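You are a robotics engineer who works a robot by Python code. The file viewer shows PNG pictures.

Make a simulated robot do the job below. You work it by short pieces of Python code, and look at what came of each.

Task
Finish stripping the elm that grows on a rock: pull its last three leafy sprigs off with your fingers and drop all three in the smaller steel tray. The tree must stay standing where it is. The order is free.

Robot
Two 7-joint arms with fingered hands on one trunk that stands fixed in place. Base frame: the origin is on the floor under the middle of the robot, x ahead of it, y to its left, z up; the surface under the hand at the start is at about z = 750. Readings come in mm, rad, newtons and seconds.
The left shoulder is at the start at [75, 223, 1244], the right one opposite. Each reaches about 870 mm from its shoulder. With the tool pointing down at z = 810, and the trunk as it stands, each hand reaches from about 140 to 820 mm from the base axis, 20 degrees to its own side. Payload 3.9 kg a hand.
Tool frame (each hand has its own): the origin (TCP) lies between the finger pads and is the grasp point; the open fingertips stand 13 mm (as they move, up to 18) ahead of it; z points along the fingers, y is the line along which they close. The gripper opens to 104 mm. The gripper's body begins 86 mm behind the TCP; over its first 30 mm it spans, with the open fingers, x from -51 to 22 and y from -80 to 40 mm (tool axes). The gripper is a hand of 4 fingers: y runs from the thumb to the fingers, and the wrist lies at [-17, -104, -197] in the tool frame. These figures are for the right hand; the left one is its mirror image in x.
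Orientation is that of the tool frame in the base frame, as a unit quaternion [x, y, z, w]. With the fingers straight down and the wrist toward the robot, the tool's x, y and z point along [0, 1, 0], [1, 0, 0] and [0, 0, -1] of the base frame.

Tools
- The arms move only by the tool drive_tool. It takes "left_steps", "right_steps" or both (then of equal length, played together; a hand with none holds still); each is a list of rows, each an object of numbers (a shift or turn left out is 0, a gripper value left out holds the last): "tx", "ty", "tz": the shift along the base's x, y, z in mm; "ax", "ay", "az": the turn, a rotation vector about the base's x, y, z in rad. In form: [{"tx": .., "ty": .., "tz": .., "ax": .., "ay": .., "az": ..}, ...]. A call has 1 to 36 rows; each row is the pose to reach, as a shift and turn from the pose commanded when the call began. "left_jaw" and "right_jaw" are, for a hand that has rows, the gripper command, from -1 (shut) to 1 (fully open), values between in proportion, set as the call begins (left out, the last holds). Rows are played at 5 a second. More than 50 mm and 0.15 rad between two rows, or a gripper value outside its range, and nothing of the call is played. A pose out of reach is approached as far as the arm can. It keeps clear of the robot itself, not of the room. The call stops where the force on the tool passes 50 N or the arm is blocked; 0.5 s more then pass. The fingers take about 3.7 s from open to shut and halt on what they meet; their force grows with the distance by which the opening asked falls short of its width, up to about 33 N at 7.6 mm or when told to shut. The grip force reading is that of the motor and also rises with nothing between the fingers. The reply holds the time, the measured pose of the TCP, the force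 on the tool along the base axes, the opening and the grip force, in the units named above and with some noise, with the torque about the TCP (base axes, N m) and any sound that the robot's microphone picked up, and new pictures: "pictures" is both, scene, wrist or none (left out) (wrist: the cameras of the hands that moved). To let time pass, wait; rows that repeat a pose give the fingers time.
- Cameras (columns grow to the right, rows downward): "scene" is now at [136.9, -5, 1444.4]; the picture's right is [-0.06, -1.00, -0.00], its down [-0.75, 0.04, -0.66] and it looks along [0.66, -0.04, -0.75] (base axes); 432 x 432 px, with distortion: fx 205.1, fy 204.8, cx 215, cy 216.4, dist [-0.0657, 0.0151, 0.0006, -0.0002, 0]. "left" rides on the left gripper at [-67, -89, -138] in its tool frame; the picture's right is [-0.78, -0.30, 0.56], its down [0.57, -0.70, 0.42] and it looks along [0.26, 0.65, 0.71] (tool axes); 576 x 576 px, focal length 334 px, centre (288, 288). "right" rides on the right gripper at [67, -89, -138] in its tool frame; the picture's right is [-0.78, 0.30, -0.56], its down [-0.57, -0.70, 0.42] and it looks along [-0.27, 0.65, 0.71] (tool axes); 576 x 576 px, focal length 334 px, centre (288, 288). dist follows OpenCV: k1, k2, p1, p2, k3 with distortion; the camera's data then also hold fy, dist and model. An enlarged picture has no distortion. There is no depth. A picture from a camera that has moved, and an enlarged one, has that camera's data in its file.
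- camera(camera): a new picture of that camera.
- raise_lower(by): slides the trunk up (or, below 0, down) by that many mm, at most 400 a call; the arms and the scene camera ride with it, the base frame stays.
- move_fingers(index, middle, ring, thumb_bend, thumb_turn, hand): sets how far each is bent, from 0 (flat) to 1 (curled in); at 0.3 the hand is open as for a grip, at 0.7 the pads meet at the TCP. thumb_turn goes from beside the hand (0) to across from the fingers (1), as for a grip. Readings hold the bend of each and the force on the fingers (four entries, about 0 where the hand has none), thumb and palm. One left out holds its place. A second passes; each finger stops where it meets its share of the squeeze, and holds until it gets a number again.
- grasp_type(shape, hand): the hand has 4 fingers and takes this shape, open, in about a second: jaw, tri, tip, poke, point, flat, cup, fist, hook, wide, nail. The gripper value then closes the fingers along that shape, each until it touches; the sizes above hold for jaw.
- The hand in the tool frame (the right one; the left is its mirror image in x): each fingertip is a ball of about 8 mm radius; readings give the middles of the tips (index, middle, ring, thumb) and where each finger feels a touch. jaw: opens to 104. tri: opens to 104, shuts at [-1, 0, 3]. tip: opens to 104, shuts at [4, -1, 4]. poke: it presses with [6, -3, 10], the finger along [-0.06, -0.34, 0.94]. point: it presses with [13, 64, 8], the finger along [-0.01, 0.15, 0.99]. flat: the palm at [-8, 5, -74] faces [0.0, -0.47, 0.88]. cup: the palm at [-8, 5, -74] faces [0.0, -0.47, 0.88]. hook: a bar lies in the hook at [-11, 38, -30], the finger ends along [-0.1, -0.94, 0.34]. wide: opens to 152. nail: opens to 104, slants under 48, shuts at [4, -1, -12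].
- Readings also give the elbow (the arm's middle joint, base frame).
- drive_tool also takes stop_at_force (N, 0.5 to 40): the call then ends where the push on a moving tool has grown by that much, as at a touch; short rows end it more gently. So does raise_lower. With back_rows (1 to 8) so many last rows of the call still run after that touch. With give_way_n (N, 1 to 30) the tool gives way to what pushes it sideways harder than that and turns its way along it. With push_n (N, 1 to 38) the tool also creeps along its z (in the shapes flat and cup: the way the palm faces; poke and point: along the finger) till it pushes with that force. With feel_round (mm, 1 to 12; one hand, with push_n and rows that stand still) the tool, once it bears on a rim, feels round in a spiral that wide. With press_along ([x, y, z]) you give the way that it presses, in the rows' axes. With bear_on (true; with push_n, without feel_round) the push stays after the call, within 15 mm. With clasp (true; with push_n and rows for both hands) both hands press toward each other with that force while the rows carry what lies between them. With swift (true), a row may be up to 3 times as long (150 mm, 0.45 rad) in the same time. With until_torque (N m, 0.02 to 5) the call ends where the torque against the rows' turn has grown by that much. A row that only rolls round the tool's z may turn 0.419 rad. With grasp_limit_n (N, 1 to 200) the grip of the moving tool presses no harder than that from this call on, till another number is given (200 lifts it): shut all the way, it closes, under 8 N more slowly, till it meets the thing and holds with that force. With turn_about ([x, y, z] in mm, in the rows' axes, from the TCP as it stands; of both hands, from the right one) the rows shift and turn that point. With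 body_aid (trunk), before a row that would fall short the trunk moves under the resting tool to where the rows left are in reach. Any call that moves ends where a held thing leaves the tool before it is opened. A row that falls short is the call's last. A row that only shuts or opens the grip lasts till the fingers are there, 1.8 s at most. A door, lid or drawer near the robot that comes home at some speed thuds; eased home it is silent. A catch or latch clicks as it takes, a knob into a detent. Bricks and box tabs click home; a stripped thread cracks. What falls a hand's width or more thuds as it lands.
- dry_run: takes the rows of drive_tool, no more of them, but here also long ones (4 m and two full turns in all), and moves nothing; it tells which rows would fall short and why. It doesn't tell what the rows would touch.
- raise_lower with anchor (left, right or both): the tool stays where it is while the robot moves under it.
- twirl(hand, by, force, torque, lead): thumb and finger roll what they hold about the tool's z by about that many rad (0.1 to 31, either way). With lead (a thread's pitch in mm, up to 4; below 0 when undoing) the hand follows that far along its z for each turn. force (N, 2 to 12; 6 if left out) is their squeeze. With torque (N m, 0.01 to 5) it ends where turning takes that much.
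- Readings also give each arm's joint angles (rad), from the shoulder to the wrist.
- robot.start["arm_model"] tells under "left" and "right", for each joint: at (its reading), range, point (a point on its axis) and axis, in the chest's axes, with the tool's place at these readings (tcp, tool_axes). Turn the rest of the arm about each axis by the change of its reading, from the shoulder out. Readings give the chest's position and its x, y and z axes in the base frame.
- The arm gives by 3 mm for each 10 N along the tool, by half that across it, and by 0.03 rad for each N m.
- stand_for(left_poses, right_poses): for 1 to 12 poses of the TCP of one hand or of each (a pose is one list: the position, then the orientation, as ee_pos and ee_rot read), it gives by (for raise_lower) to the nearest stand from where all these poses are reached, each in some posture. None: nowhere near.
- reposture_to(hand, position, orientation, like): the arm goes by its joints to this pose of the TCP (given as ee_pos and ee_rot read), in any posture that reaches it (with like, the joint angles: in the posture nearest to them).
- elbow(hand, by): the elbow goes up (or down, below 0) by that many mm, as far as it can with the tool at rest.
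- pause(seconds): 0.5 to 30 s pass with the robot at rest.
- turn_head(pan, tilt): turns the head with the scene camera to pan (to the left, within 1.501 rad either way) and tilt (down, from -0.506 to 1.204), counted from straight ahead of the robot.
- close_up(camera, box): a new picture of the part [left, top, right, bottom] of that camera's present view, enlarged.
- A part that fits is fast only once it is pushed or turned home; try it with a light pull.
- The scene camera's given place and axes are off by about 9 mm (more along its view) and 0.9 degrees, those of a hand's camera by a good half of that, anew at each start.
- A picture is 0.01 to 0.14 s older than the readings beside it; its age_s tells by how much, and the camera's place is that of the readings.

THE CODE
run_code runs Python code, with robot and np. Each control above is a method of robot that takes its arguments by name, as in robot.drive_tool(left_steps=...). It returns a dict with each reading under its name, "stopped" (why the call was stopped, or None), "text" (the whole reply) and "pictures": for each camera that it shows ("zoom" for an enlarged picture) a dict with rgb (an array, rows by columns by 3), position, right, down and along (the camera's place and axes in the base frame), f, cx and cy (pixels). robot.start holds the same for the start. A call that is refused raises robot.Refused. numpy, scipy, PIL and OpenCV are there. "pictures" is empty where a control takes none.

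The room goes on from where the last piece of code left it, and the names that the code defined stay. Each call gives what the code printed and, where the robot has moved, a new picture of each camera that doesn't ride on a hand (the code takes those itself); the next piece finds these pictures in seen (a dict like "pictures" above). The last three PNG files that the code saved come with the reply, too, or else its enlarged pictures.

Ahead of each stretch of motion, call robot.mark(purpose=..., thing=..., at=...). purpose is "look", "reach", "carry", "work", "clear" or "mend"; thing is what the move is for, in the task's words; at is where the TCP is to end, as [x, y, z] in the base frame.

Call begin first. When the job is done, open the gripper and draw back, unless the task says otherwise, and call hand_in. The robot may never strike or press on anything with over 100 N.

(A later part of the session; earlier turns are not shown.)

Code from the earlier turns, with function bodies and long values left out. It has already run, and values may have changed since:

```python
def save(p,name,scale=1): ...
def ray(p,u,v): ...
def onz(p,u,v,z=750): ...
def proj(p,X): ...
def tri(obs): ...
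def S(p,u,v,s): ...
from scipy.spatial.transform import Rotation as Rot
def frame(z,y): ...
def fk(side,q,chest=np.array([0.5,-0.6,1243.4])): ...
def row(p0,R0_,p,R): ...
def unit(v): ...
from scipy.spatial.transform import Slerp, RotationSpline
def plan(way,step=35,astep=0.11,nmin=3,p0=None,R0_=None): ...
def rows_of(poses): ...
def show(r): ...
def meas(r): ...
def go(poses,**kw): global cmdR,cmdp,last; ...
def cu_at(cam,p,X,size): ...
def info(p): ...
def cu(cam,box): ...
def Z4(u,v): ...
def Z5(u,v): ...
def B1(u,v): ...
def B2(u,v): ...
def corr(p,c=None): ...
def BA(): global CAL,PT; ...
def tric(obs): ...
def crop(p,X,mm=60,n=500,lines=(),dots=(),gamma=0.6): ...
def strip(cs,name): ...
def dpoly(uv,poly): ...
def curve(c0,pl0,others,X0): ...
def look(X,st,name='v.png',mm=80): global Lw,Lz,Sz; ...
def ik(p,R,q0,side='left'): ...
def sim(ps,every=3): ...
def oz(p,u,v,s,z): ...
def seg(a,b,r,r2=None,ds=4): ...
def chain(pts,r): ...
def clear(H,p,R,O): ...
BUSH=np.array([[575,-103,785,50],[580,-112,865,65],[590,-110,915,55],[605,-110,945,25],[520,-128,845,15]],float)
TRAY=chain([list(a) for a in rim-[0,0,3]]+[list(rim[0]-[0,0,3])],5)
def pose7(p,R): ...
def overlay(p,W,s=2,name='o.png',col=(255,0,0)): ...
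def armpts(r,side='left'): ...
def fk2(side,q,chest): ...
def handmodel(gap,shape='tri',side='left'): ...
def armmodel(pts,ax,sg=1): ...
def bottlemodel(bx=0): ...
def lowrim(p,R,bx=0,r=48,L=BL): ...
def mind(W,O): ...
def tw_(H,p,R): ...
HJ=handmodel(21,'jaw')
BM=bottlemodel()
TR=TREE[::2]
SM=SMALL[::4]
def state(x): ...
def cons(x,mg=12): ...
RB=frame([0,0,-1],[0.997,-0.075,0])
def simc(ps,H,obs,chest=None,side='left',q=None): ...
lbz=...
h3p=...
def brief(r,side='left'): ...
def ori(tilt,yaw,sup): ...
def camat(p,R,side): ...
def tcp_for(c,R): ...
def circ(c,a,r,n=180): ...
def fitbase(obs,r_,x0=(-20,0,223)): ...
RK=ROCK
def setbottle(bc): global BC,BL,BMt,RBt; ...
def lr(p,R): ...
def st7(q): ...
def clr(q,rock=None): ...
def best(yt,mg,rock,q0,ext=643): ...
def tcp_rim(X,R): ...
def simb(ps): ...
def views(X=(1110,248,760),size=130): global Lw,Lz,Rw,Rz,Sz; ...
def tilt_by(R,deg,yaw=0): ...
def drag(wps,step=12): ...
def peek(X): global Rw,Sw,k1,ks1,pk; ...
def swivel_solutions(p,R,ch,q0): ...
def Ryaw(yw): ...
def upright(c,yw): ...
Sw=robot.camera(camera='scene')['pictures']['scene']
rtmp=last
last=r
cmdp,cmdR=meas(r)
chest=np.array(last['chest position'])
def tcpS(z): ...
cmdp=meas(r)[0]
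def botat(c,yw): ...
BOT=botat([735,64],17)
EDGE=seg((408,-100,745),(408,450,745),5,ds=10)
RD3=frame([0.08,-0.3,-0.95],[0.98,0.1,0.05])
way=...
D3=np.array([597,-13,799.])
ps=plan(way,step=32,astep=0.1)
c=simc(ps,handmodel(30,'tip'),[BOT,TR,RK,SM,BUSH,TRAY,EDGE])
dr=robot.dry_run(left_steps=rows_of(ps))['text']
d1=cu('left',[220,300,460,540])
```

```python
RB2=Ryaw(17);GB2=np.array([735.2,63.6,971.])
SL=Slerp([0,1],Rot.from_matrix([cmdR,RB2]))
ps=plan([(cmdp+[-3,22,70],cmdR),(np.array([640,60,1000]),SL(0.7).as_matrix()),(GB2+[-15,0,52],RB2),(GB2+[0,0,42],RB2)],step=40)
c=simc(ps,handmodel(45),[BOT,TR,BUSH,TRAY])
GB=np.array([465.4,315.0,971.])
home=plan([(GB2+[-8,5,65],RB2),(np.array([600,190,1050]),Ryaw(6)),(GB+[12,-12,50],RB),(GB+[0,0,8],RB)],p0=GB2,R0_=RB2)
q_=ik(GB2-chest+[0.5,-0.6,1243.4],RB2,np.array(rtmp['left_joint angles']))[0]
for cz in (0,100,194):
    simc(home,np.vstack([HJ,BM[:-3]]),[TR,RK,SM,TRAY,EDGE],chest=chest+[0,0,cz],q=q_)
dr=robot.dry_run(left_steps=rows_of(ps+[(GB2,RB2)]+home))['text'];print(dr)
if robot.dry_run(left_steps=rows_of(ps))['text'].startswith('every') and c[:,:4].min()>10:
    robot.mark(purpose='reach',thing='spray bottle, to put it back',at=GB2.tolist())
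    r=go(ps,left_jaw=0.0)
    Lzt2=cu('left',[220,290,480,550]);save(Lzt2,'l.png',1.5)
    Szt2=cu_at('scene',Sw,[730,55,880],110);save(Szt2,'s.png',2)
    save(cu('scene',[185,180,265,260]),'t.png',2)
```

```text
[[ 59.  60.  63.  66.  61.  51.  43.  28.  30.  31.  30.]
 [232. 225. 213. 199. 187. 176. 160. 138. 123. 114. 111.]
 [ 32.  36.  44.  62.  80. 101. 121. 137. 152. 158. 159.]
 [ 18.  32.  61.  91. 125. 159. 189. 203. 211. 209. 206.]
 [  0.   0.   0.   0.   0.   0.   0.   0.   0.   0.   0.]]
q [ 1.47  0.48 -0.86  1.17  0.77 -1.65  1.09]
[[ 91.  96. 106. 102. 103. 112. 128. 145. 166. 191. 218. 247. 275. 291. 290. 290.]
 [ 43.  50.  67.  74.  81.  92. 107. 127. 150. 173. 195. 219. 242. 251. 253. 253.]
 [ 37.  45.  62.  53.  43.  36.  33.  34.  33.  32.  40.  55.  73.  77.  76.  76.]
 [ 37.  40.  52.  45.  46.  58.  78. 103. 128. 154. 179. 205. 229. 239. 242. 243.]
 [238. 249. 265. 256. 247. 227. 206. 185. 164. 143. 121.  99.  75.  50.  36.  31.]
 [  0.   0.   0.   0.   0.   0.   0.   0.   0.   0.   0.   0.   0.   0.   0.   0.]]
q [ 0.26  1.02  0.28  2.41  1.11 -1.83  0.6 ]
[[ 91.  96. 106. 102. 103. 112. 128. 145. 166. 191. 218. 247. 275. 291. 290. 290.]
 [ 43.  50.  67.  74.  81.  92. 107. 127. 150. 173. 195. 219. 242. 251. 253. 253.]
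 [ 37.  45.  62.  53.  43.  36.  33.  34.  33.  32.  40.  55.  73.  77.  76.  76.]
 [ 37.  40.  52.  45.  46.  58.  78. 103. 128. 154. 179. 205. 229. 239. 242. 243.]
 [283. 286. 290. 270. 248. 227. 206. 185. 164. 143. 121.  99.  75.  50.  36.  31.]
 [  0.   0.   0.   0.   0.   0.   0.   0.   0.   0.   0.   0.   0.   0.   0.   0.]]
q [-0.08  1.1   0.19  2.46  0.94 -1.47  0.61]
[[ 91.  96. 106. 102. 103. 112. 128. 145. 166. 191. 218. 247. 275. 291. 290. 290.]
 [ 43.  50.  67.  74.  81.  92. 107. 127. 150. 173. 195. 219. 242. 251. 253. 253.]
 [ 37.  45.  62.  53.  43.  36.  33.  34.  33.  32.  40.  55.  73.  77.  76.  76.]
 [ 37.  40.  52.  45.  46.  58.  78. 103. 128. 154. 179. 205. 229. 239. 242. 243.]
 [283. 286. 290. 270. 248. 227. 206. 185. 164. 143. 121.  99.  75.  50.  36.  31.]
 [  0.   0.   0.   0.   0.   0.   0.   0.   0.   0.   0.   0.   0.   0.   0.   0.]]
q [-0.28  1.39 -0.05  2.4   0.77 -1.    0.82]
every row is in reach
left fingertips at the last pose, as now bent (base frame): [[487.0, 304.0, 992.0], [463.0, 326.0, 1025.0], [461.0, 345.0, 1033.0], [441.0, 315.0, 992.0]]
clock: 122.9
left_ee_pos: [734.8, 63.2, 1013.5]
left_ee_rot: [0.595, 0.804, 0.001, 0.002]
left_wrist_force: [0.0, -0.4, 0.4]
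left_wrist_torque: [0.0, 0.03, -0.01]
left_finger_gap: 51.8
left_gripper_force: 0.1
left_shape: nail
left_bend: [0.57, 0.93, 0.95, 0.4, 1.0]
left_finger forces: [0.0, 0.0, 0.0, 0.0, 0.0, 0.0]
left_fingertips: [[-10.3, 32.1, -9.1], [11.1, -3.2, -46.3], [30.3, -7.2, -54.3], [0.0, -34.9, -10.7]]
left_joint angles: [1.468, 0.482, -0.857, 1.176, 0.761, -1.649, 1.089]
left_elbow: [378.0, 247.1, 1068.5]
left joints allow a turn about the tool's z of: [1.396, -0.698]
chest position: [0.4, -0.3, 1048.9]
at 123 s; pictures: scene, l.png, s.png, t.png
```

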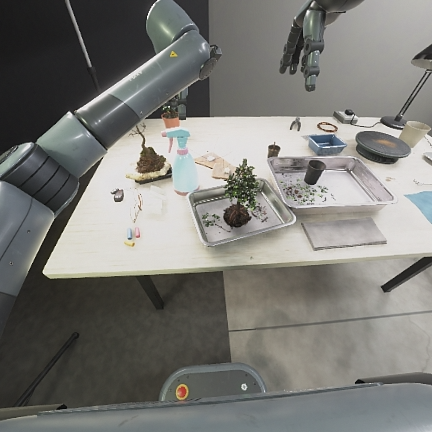

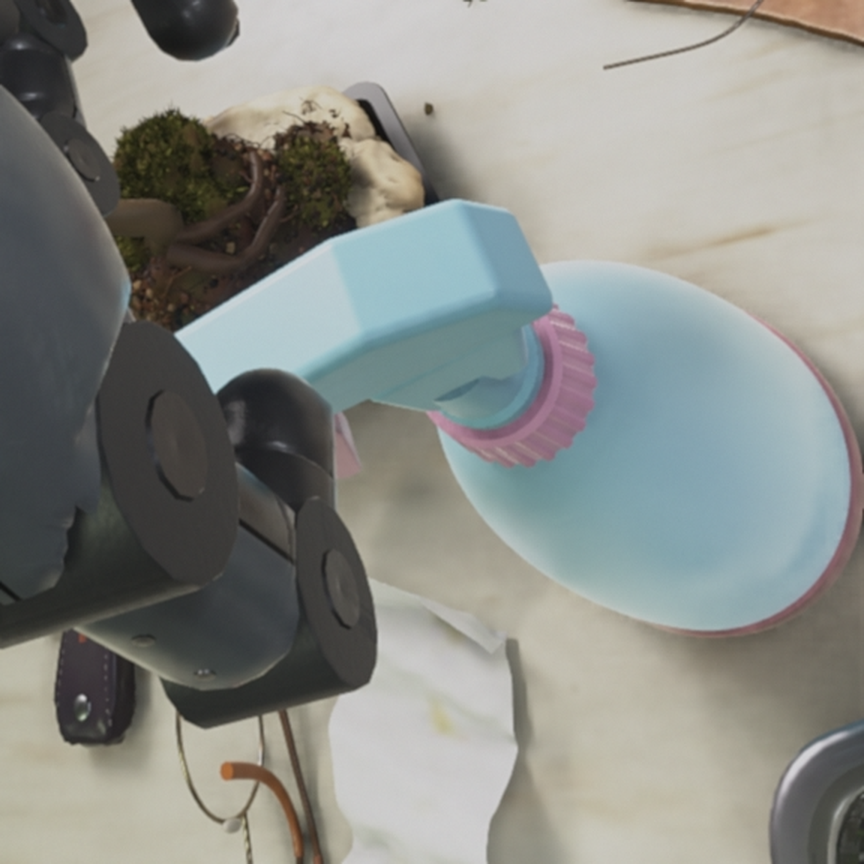

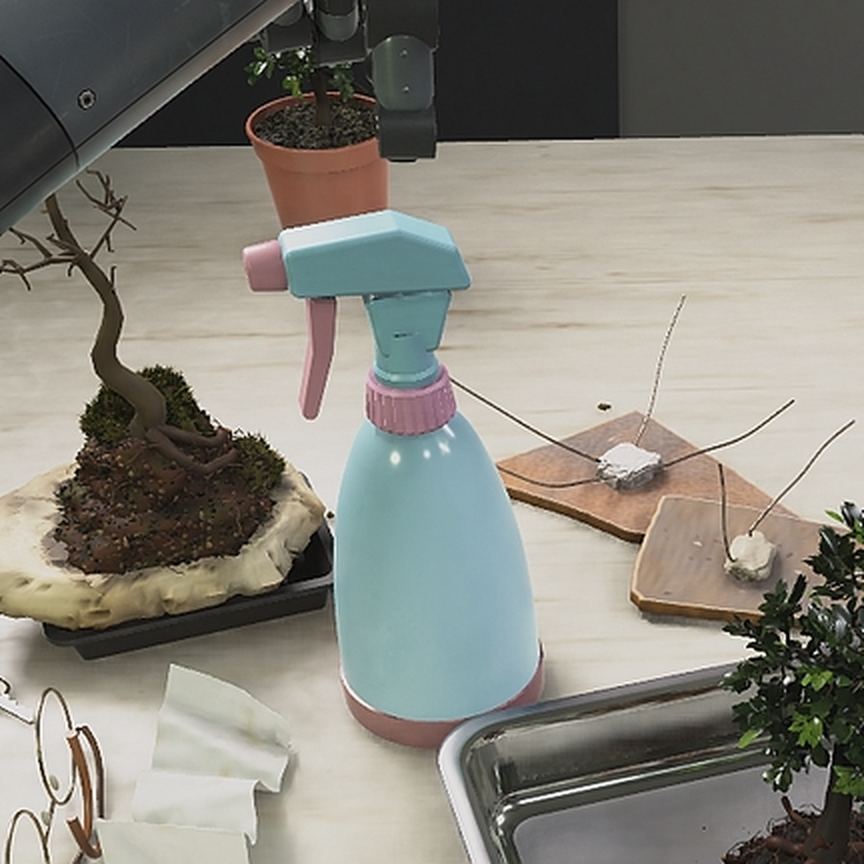

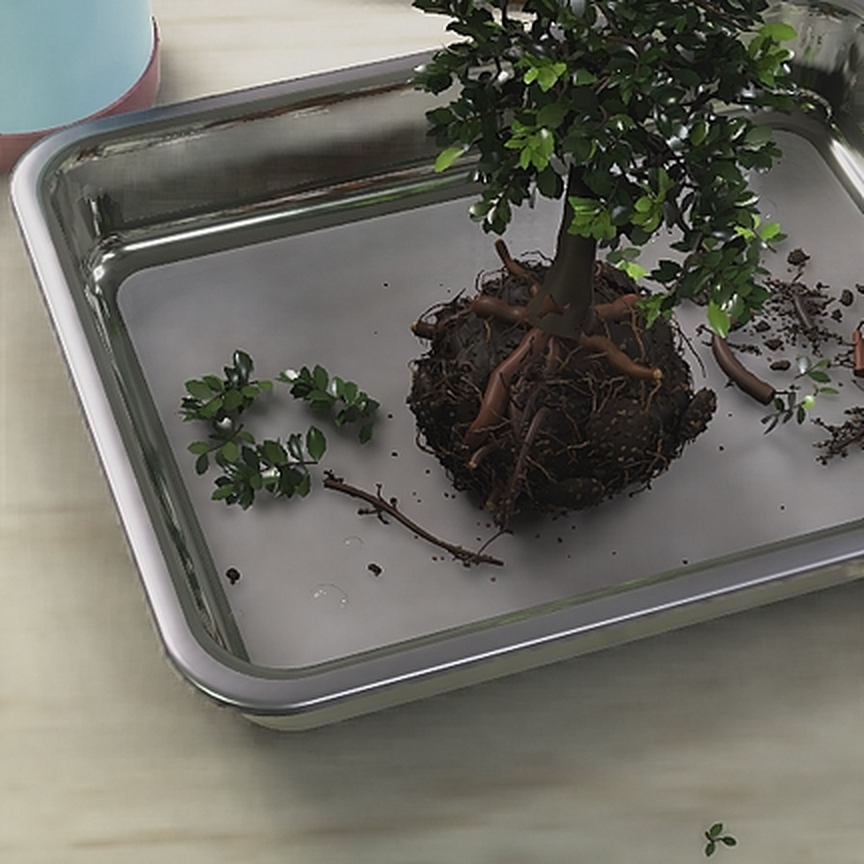

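```python
zs={'ridge far':980,'ridge near':980,'back far':973,'back near':973,'back low far':957,'back low near':957}
new={'ridge far':(331,240),'ridge near':(362,338),'back far':(457,201),'back near':(495,293),'back low far':(513,213),'back low near':(551,303)}
Po=np.array([oz(lbz,*h3p[k_],1.5,z) for k_,z in zs.items()])[:,:2];Pn=np.array([oz(Lzt2,*new[k_],1.5,z) for k_,z in zs.items()])[:,:2]
a=Po-Po.mean(0);b=Pn-Pn.mean(0);th=np.arctan2((a[:,0]*b[:,1]-a[:,1]*b[:,0]).sum(),(a*b).sum())
Rq=Rot.from_rotvec([0,0,th]).as_matrix()
GB2=np.r_[Pn.mean(0)+Rq[:2,:2]@(np.array([465.8,315.3])-Po.mean(0)),971];RB2=Rq@RB;print(np.degrees(th),GB2)
off=meas(last)[0]-cmdp
if np.linalg.norm(GB2[:2]-[735,64])<6 and abs(np.degrees(th)-22)<8:
    r=robot.grasp_type(shape='tri',hand='left');last=r
    r=go(plan([(GB2-off,RB2)],step=10),left_jaw=-0.3)
    r=go([(cmdp,cmdR)]*3,left_jaw=-1,grasp_limit_n=200)
    save(cu('left',[200,270,460,530]),'l.png',1.5)
```

```text
18.838509695373936 [732.58  63.63 971.  ]
clock: 125.8
left_ee_pos: [734.2, 64.0, 971.9]
left_ee_rot: [0.612, 0.791, 0.002, 0.001]
left_wrist_force: [0.1, 0.7, -0.4]
left_wrist_torque: [0.01, -0.04, 0.02]
left_finger_gap: 34.8
left_gripper_force: 0.1
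left_shape: tri
left_bend: [0.56, 0.57, 0.95, 0.56, 1.0]
left_finger forces: [0.1, 0.0, 0.1, 0.1, 0.0, 0.0]
left_fingertips: [[-8.9, 24.6, 4.3], [10.6, 25.7, 4.0], [29.5, -7.5, -55.6], [0.2, -26.5, 2.9]]
left_joint angles: [1.37, 0.508, -0.881, 1.265, 0.737, -1.592, 1.105]
left_elbow: [377.6, 265.6, 1041.7]
left joints allow a turn about the tool's z of: [1.571, -0.873]
chest position: [0.6, -0.3, 1050.7]
clock: 127.7
left_ee_pos: [734.2, 64.1, 971.6]
left_ee_rot: [0.612, 0.791, 0.002, 0.001]
left_wrist_force: [-0.8, -0.1, 0.4]
left_mean force: [-0.08, 0.05, 0.0]
left_wrist_torque: [0.0, -0.03, -0.01]
left_finger_gap: 16.0
left_gripper_force: 32.6
left_shape: tri
left_bend: [0.65, 0.65, 1.0, 0.62, 1.0]
left_finger forces: [14.8, 15.1, 0.0, 0.1, 30.2, 0.1]
left_fingertips: [[-8.4, 14.9, 2.5], [10.9, 14.6, 3.0], [29.6, -7.1, -61.9], [0.0, -15.6, 2.0]]
left_touch: [[-8.1, 11.4, 3.2], [11.1, 11.4, 2.7], -, [0.2, -11.5, 1.3]]
left_joint angles: [1.37, 0.51, -0.881, 1.267, 0.735, -1.592, 1.105]
left_elbow: [373.0, 264.2, 1037.6]
left joints allow a turn about the tool's z of: [1.571, -0.873]
chest position: [0.6, -0.2, 1050.7]
at 128 s; pictures: scene, l.png
```

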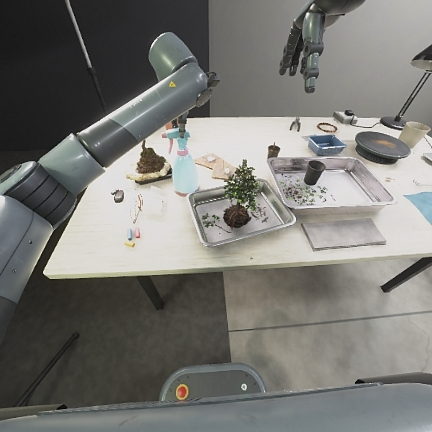

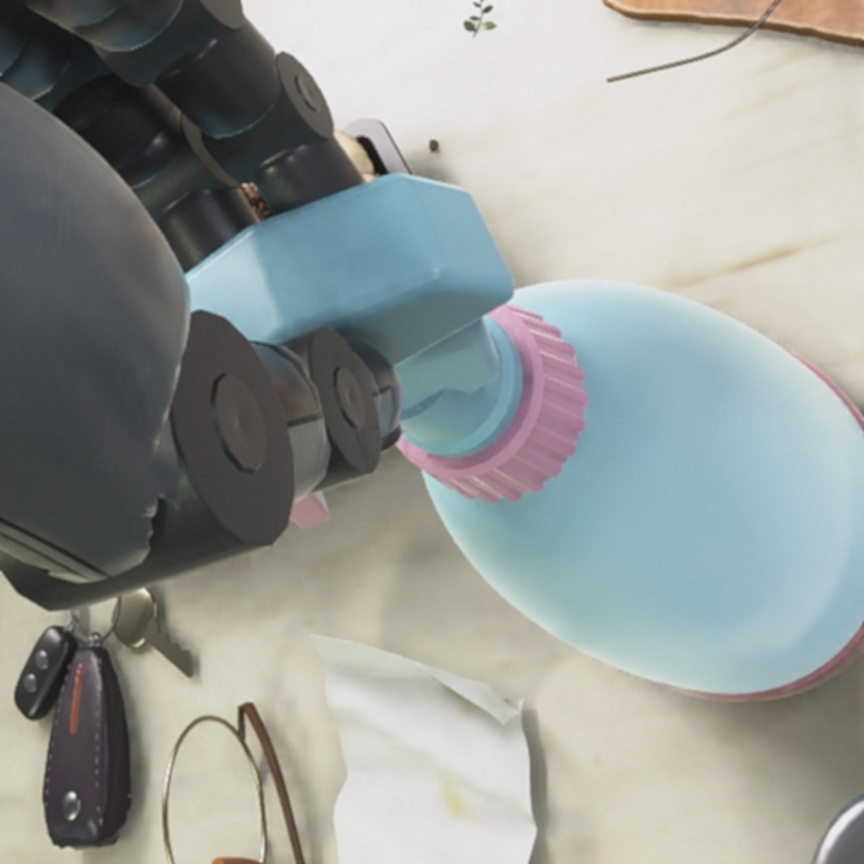

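```python
GB=np.array([465.8,315.3,971.6])
home=plan([(cmdp+[-5,3,72],RB2),(np.array([600,190,1056]),Ryaw(5)),(GB+[10,-10,58],RB),(GB+[0,0,9],RB)],step=30)
dr=robot.dry_run(left_steps=rows_of(home+[(GB-[0,0,4],RB)]))['text'];print(dr)
if dr.startswith('every'):
    robot.mark(purpose='carry',thing='spray bottle, back to its place',at=GB.tolist())
    r=go(home)
    if not r['stopped']:
        off=meas(r)[0]-cmdp;print(off)
        r=go([(GB-off+[0,0,s],RB) for s in (6,3.5,1.5,0,-1,-2,-3)],stop_at_force=2.5)
    Sw=robot.camera(camera='scene')['pictures']['scene'];Sw['cam']='scene'
    save(cu('scene',[0,130,180,310]),'s.png',2);save(cu('left',[200,200,500,500]),'l.png',1.5)
```

```text
every row is in reach
left fingertips at the last pose, as now bent (base frame): [[480.0, 306.0, 965.0], [482.0, 325.0, 965.0], [461.0, 345.0, 1030.0], [450.0, 316.0, 966.0]]
clock: 132.0
left_ee_pos: [465.7, 314.1, 981.6]
left_ee_rot: [0.734, 0.679, 0.002, 0.002]
left_wrist_force: [0.2, 1.2, -3.1]
left_wrist_torque: [0.0, 0.02, 0.01]
left_finger_gap: 15.3
left_gripper_force: 32.8
left_shape: tri
left_bend: [0.65, 0.65, 1.0, 0.62, 1.0]
left_finger forces: [14.8, 14.8, 0.0, 0.0, 29.6, 0.0]
left_fingertips: [[-8.4, 14.9, 2.5], [10.9, 14.6, 3.0], [29.9, -5.1, -63.7], [0.0, -15.6, 2.0]]
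left_touch: [[-7.8, 11.5, 3.4], [11.3, 11.2, 3.0], -, [0.0, -10.6, 1.5]]
left_joint angles: [0.164, 1.201, 0.326, 2.414, 1.225, -1.672, 0.654]
left_elbow: [128.7, 492.2, 960.0]
left joints allow a turn about the tool's z of: [3.665, -1.222]
chest position: [0.9, -0.7, 1050.4]
[-0.1 -1.2  1. ]
STOPPED stopped in row 7 (left hand): the force on the tool changed by as much as was asked; the commanded pose now lies on the row's line, as far along as the tool got
clock: 134.1
left_ee_pos: [465.5, 314.7, 973.0]
left_ee_rot: [0.734, 0.679, 0.002, 0.002]
left_wrist_force: [0.2, -0.3, -2.4]
left_wrist_torque: [-0.03, -0.04, 0.03]
left_finger_gap: 14.7
left_gripper_force: 32.8
left_shape: tri
left_bend: [0.65, 0.65, 1.0, 0.62, 1.0]
left_finger forces: [15.8, 14.6, 0.0, 0.0, 30.4, 0.0]
left_fingertips: [[-7.4, 15.3, 3.5], [10.9, 14.6, 3.0], [29.8, -4.3, -64.5], [0.0, -15.6, 2.0]]
left_touch: [[-8.3, 10.8, 3.9], [11.0, 10.4, 2.7], -, [0.0, -11.3, 2.3]]
left_joint angles: [0.134, 1.185, 0.321, 2.423, 1.197, -1.655, 0.648]
left_elbow: [123.2, 492.1, 956.8]
left joints allow a turn about the tool's z of: [3.665, -2.443]
chest position: [0.7, -0.7, 1050.3]
stopped in row 7 (left hand): the force on the tool changed by as much as was asked; the commanded pose now lies on the row's line, as far along as the tool got
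at 134 s; pictures: scene, s.png, l.png
```

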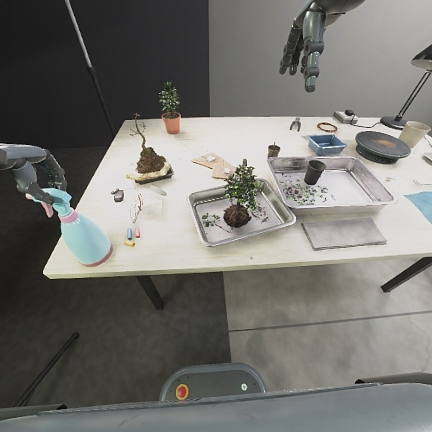

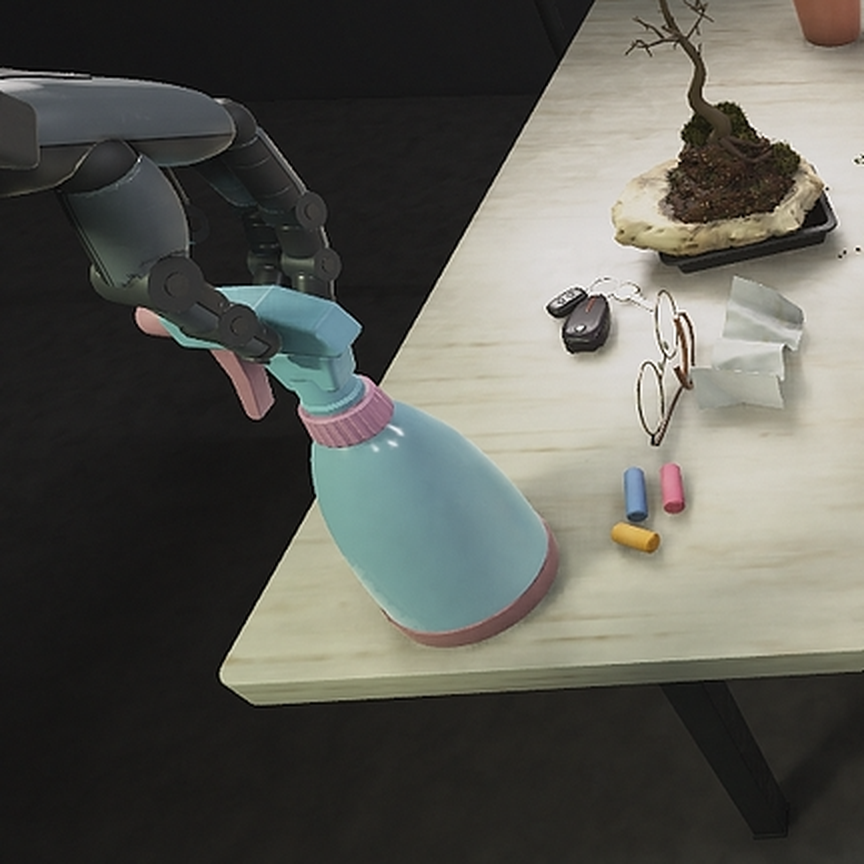

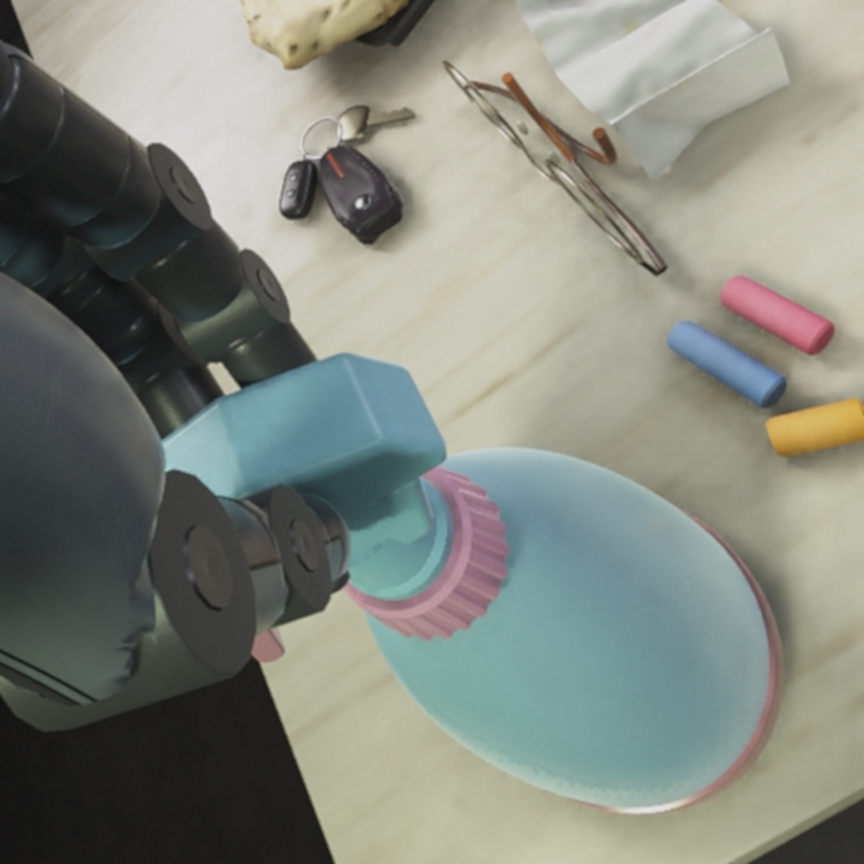

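```python
p0=cmdp-[0,0,0.8];pend=p0+[15,10,110]
robot.mark(purpose='clear',thing='spray bottle',at=pend.tolist())
ps=[(p0,cmdR)]*5+plan([(p0+[0,0,45],cmdR),(pend,cmdR)],p0=p0,step=25)
dr=robot.dry_run(left_steps=rows_of(ps))['text'];print(dr)
r=go(ps,left_jaw=1)
fa=cu('scene',[0,70,310,380]);save(fa,'a.png',2.2)
fb=cu('scene',[115,100,205,190]);save(fb,'b.png',2)
fc=cu('scene',[185,180,265,260]);save(fc,'c.png',2)
fl=cu('left',[250,100,576,426]);fl2=cu('left',[250,330,496,576])
print('expected in b.png',[(proj(corr(fb),X)*2).round() for X in (PT['lowtwig'],PT['top_elbow'],[796.4,115.5,772.8])],'mm/px',np.linalg.norm(PT['lowtwig']-fb['position'])/fb['f']/2)
print('expected in a.png',[(proj(corr(fa),X)*2.2).round() for X in ([468.7,372,973],[453.6,289,957],[465,268,750])])
```

```text
every row is in reach
left fingertips at the last pose, as now bent (base frame): [[495.0, 317.0, 1076.0], [497.0, 336.0, 1077.0], [479.0, 356.0, 1144.0], [465.0, 327.0, 1078.0]]
clock: 139.2
left_ee_pos: [480.4, 325.9, 1080.2]
left_ee_rot: [0.734, 0.679, 0.002, 0.002]
left_wrist_force: [0.0, 0.3, 0.2]
left_wrist_torque: [0.02, -0.04, -0.04]
left_finger_gap: 95.8
left_gripper_force: 0.0
left_shape: tri
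left_bend: [0.32, 0.3, 0.95, 0.36, 0.98]
left_finger forces: [0.0, 0.0, 0.0, 0.0, 0.1, 0.0]
left_fingertips: [[-12.4, 55.1, 3.7], [10.9, 60.2, 4.0], [30.3, -7.4, -54.0], [-0.3, -60.2, 0.6]]
left_joint angles: [0.471, 1.442, 0.265, 2.201, 1.494, -1.703, 0.66]
left_elbow: [155.8, 502.2, 1045.5]
left joints allow a turn about the tool's z of: [1.92, -1.047]
chest position: [0.6, -0.9, 1049.9]
expected in b.png [array([145., 357.]), array([247., 143.]), array([574., 713.])] mm/px 0.40802933349808107
expected in a.png [array([ 99., 384.]), array([224., 412.]), array([366., 553.])]
at 141 s; pictures: scene, a.png, b.png, c.png
```

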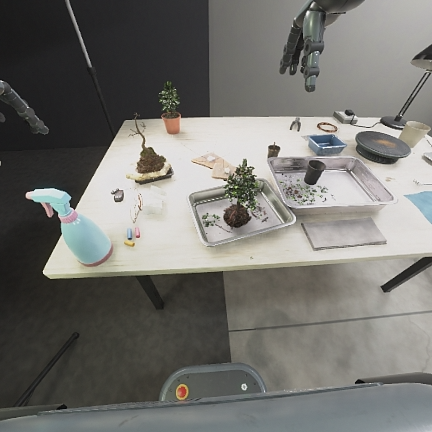

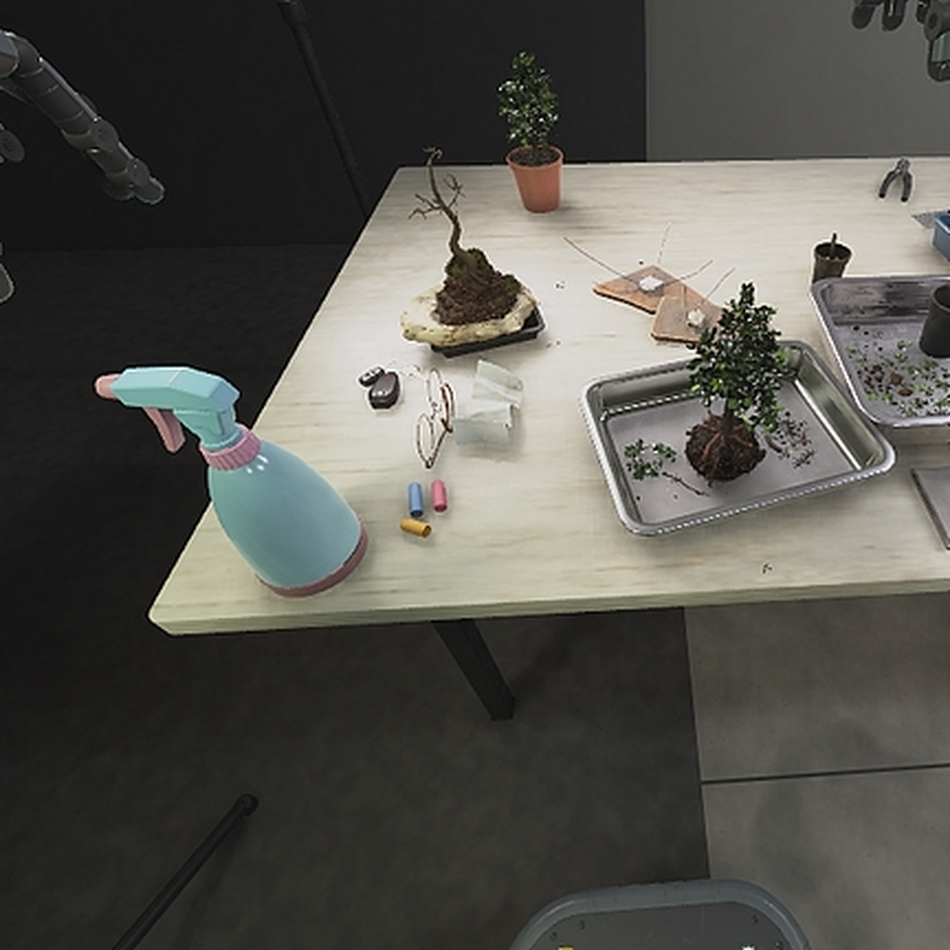

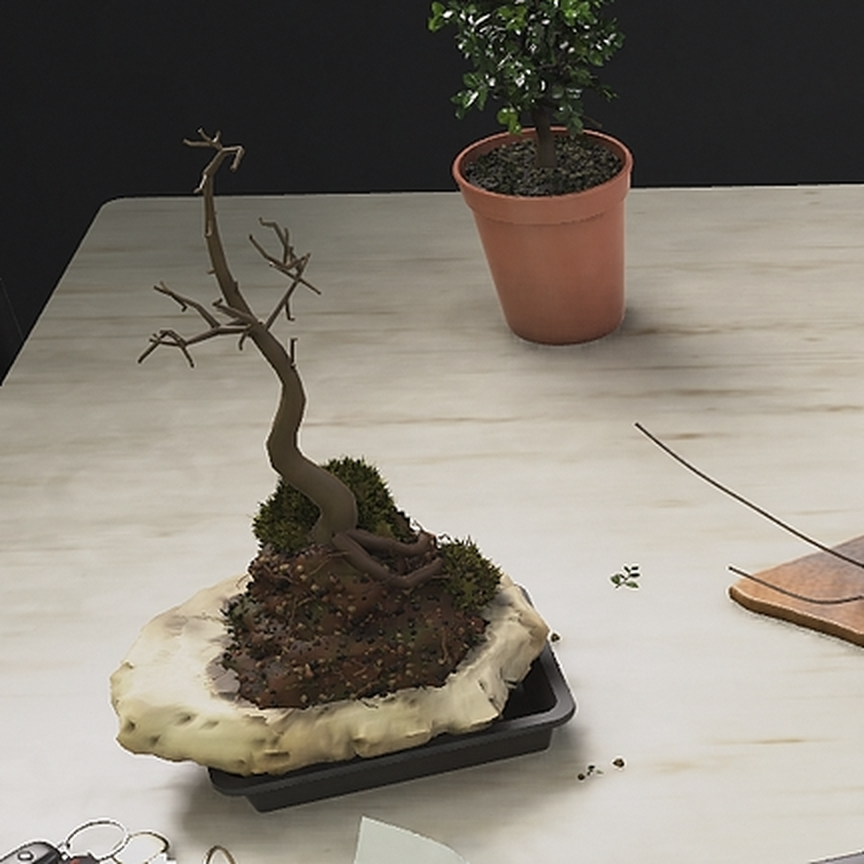

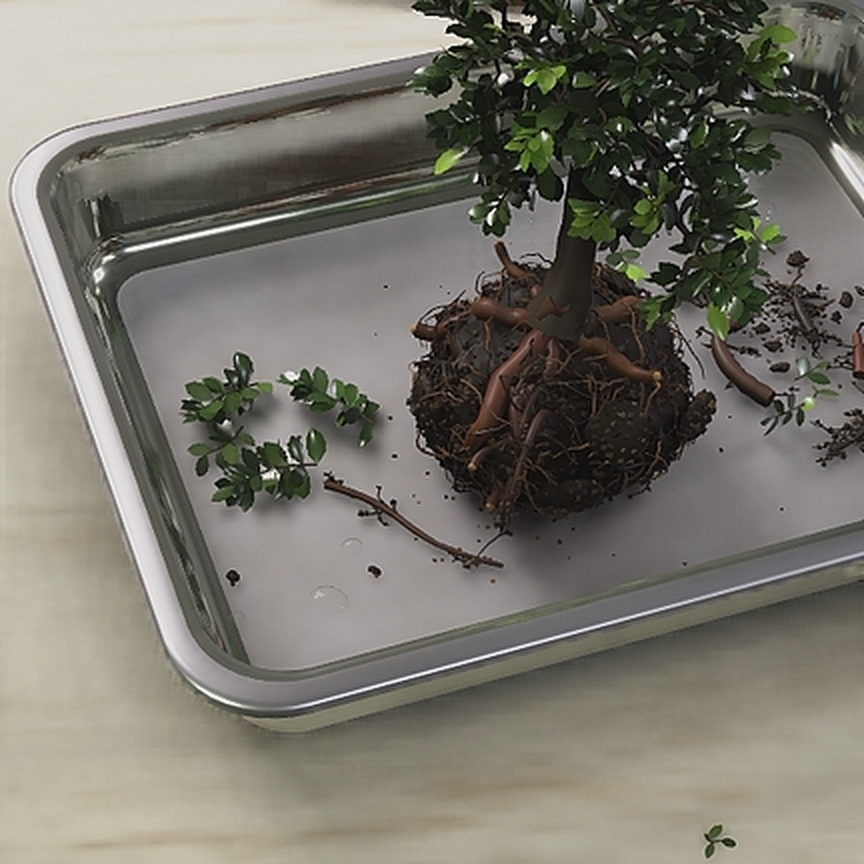

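Request:
hand_in()

```text
Handed in.
```

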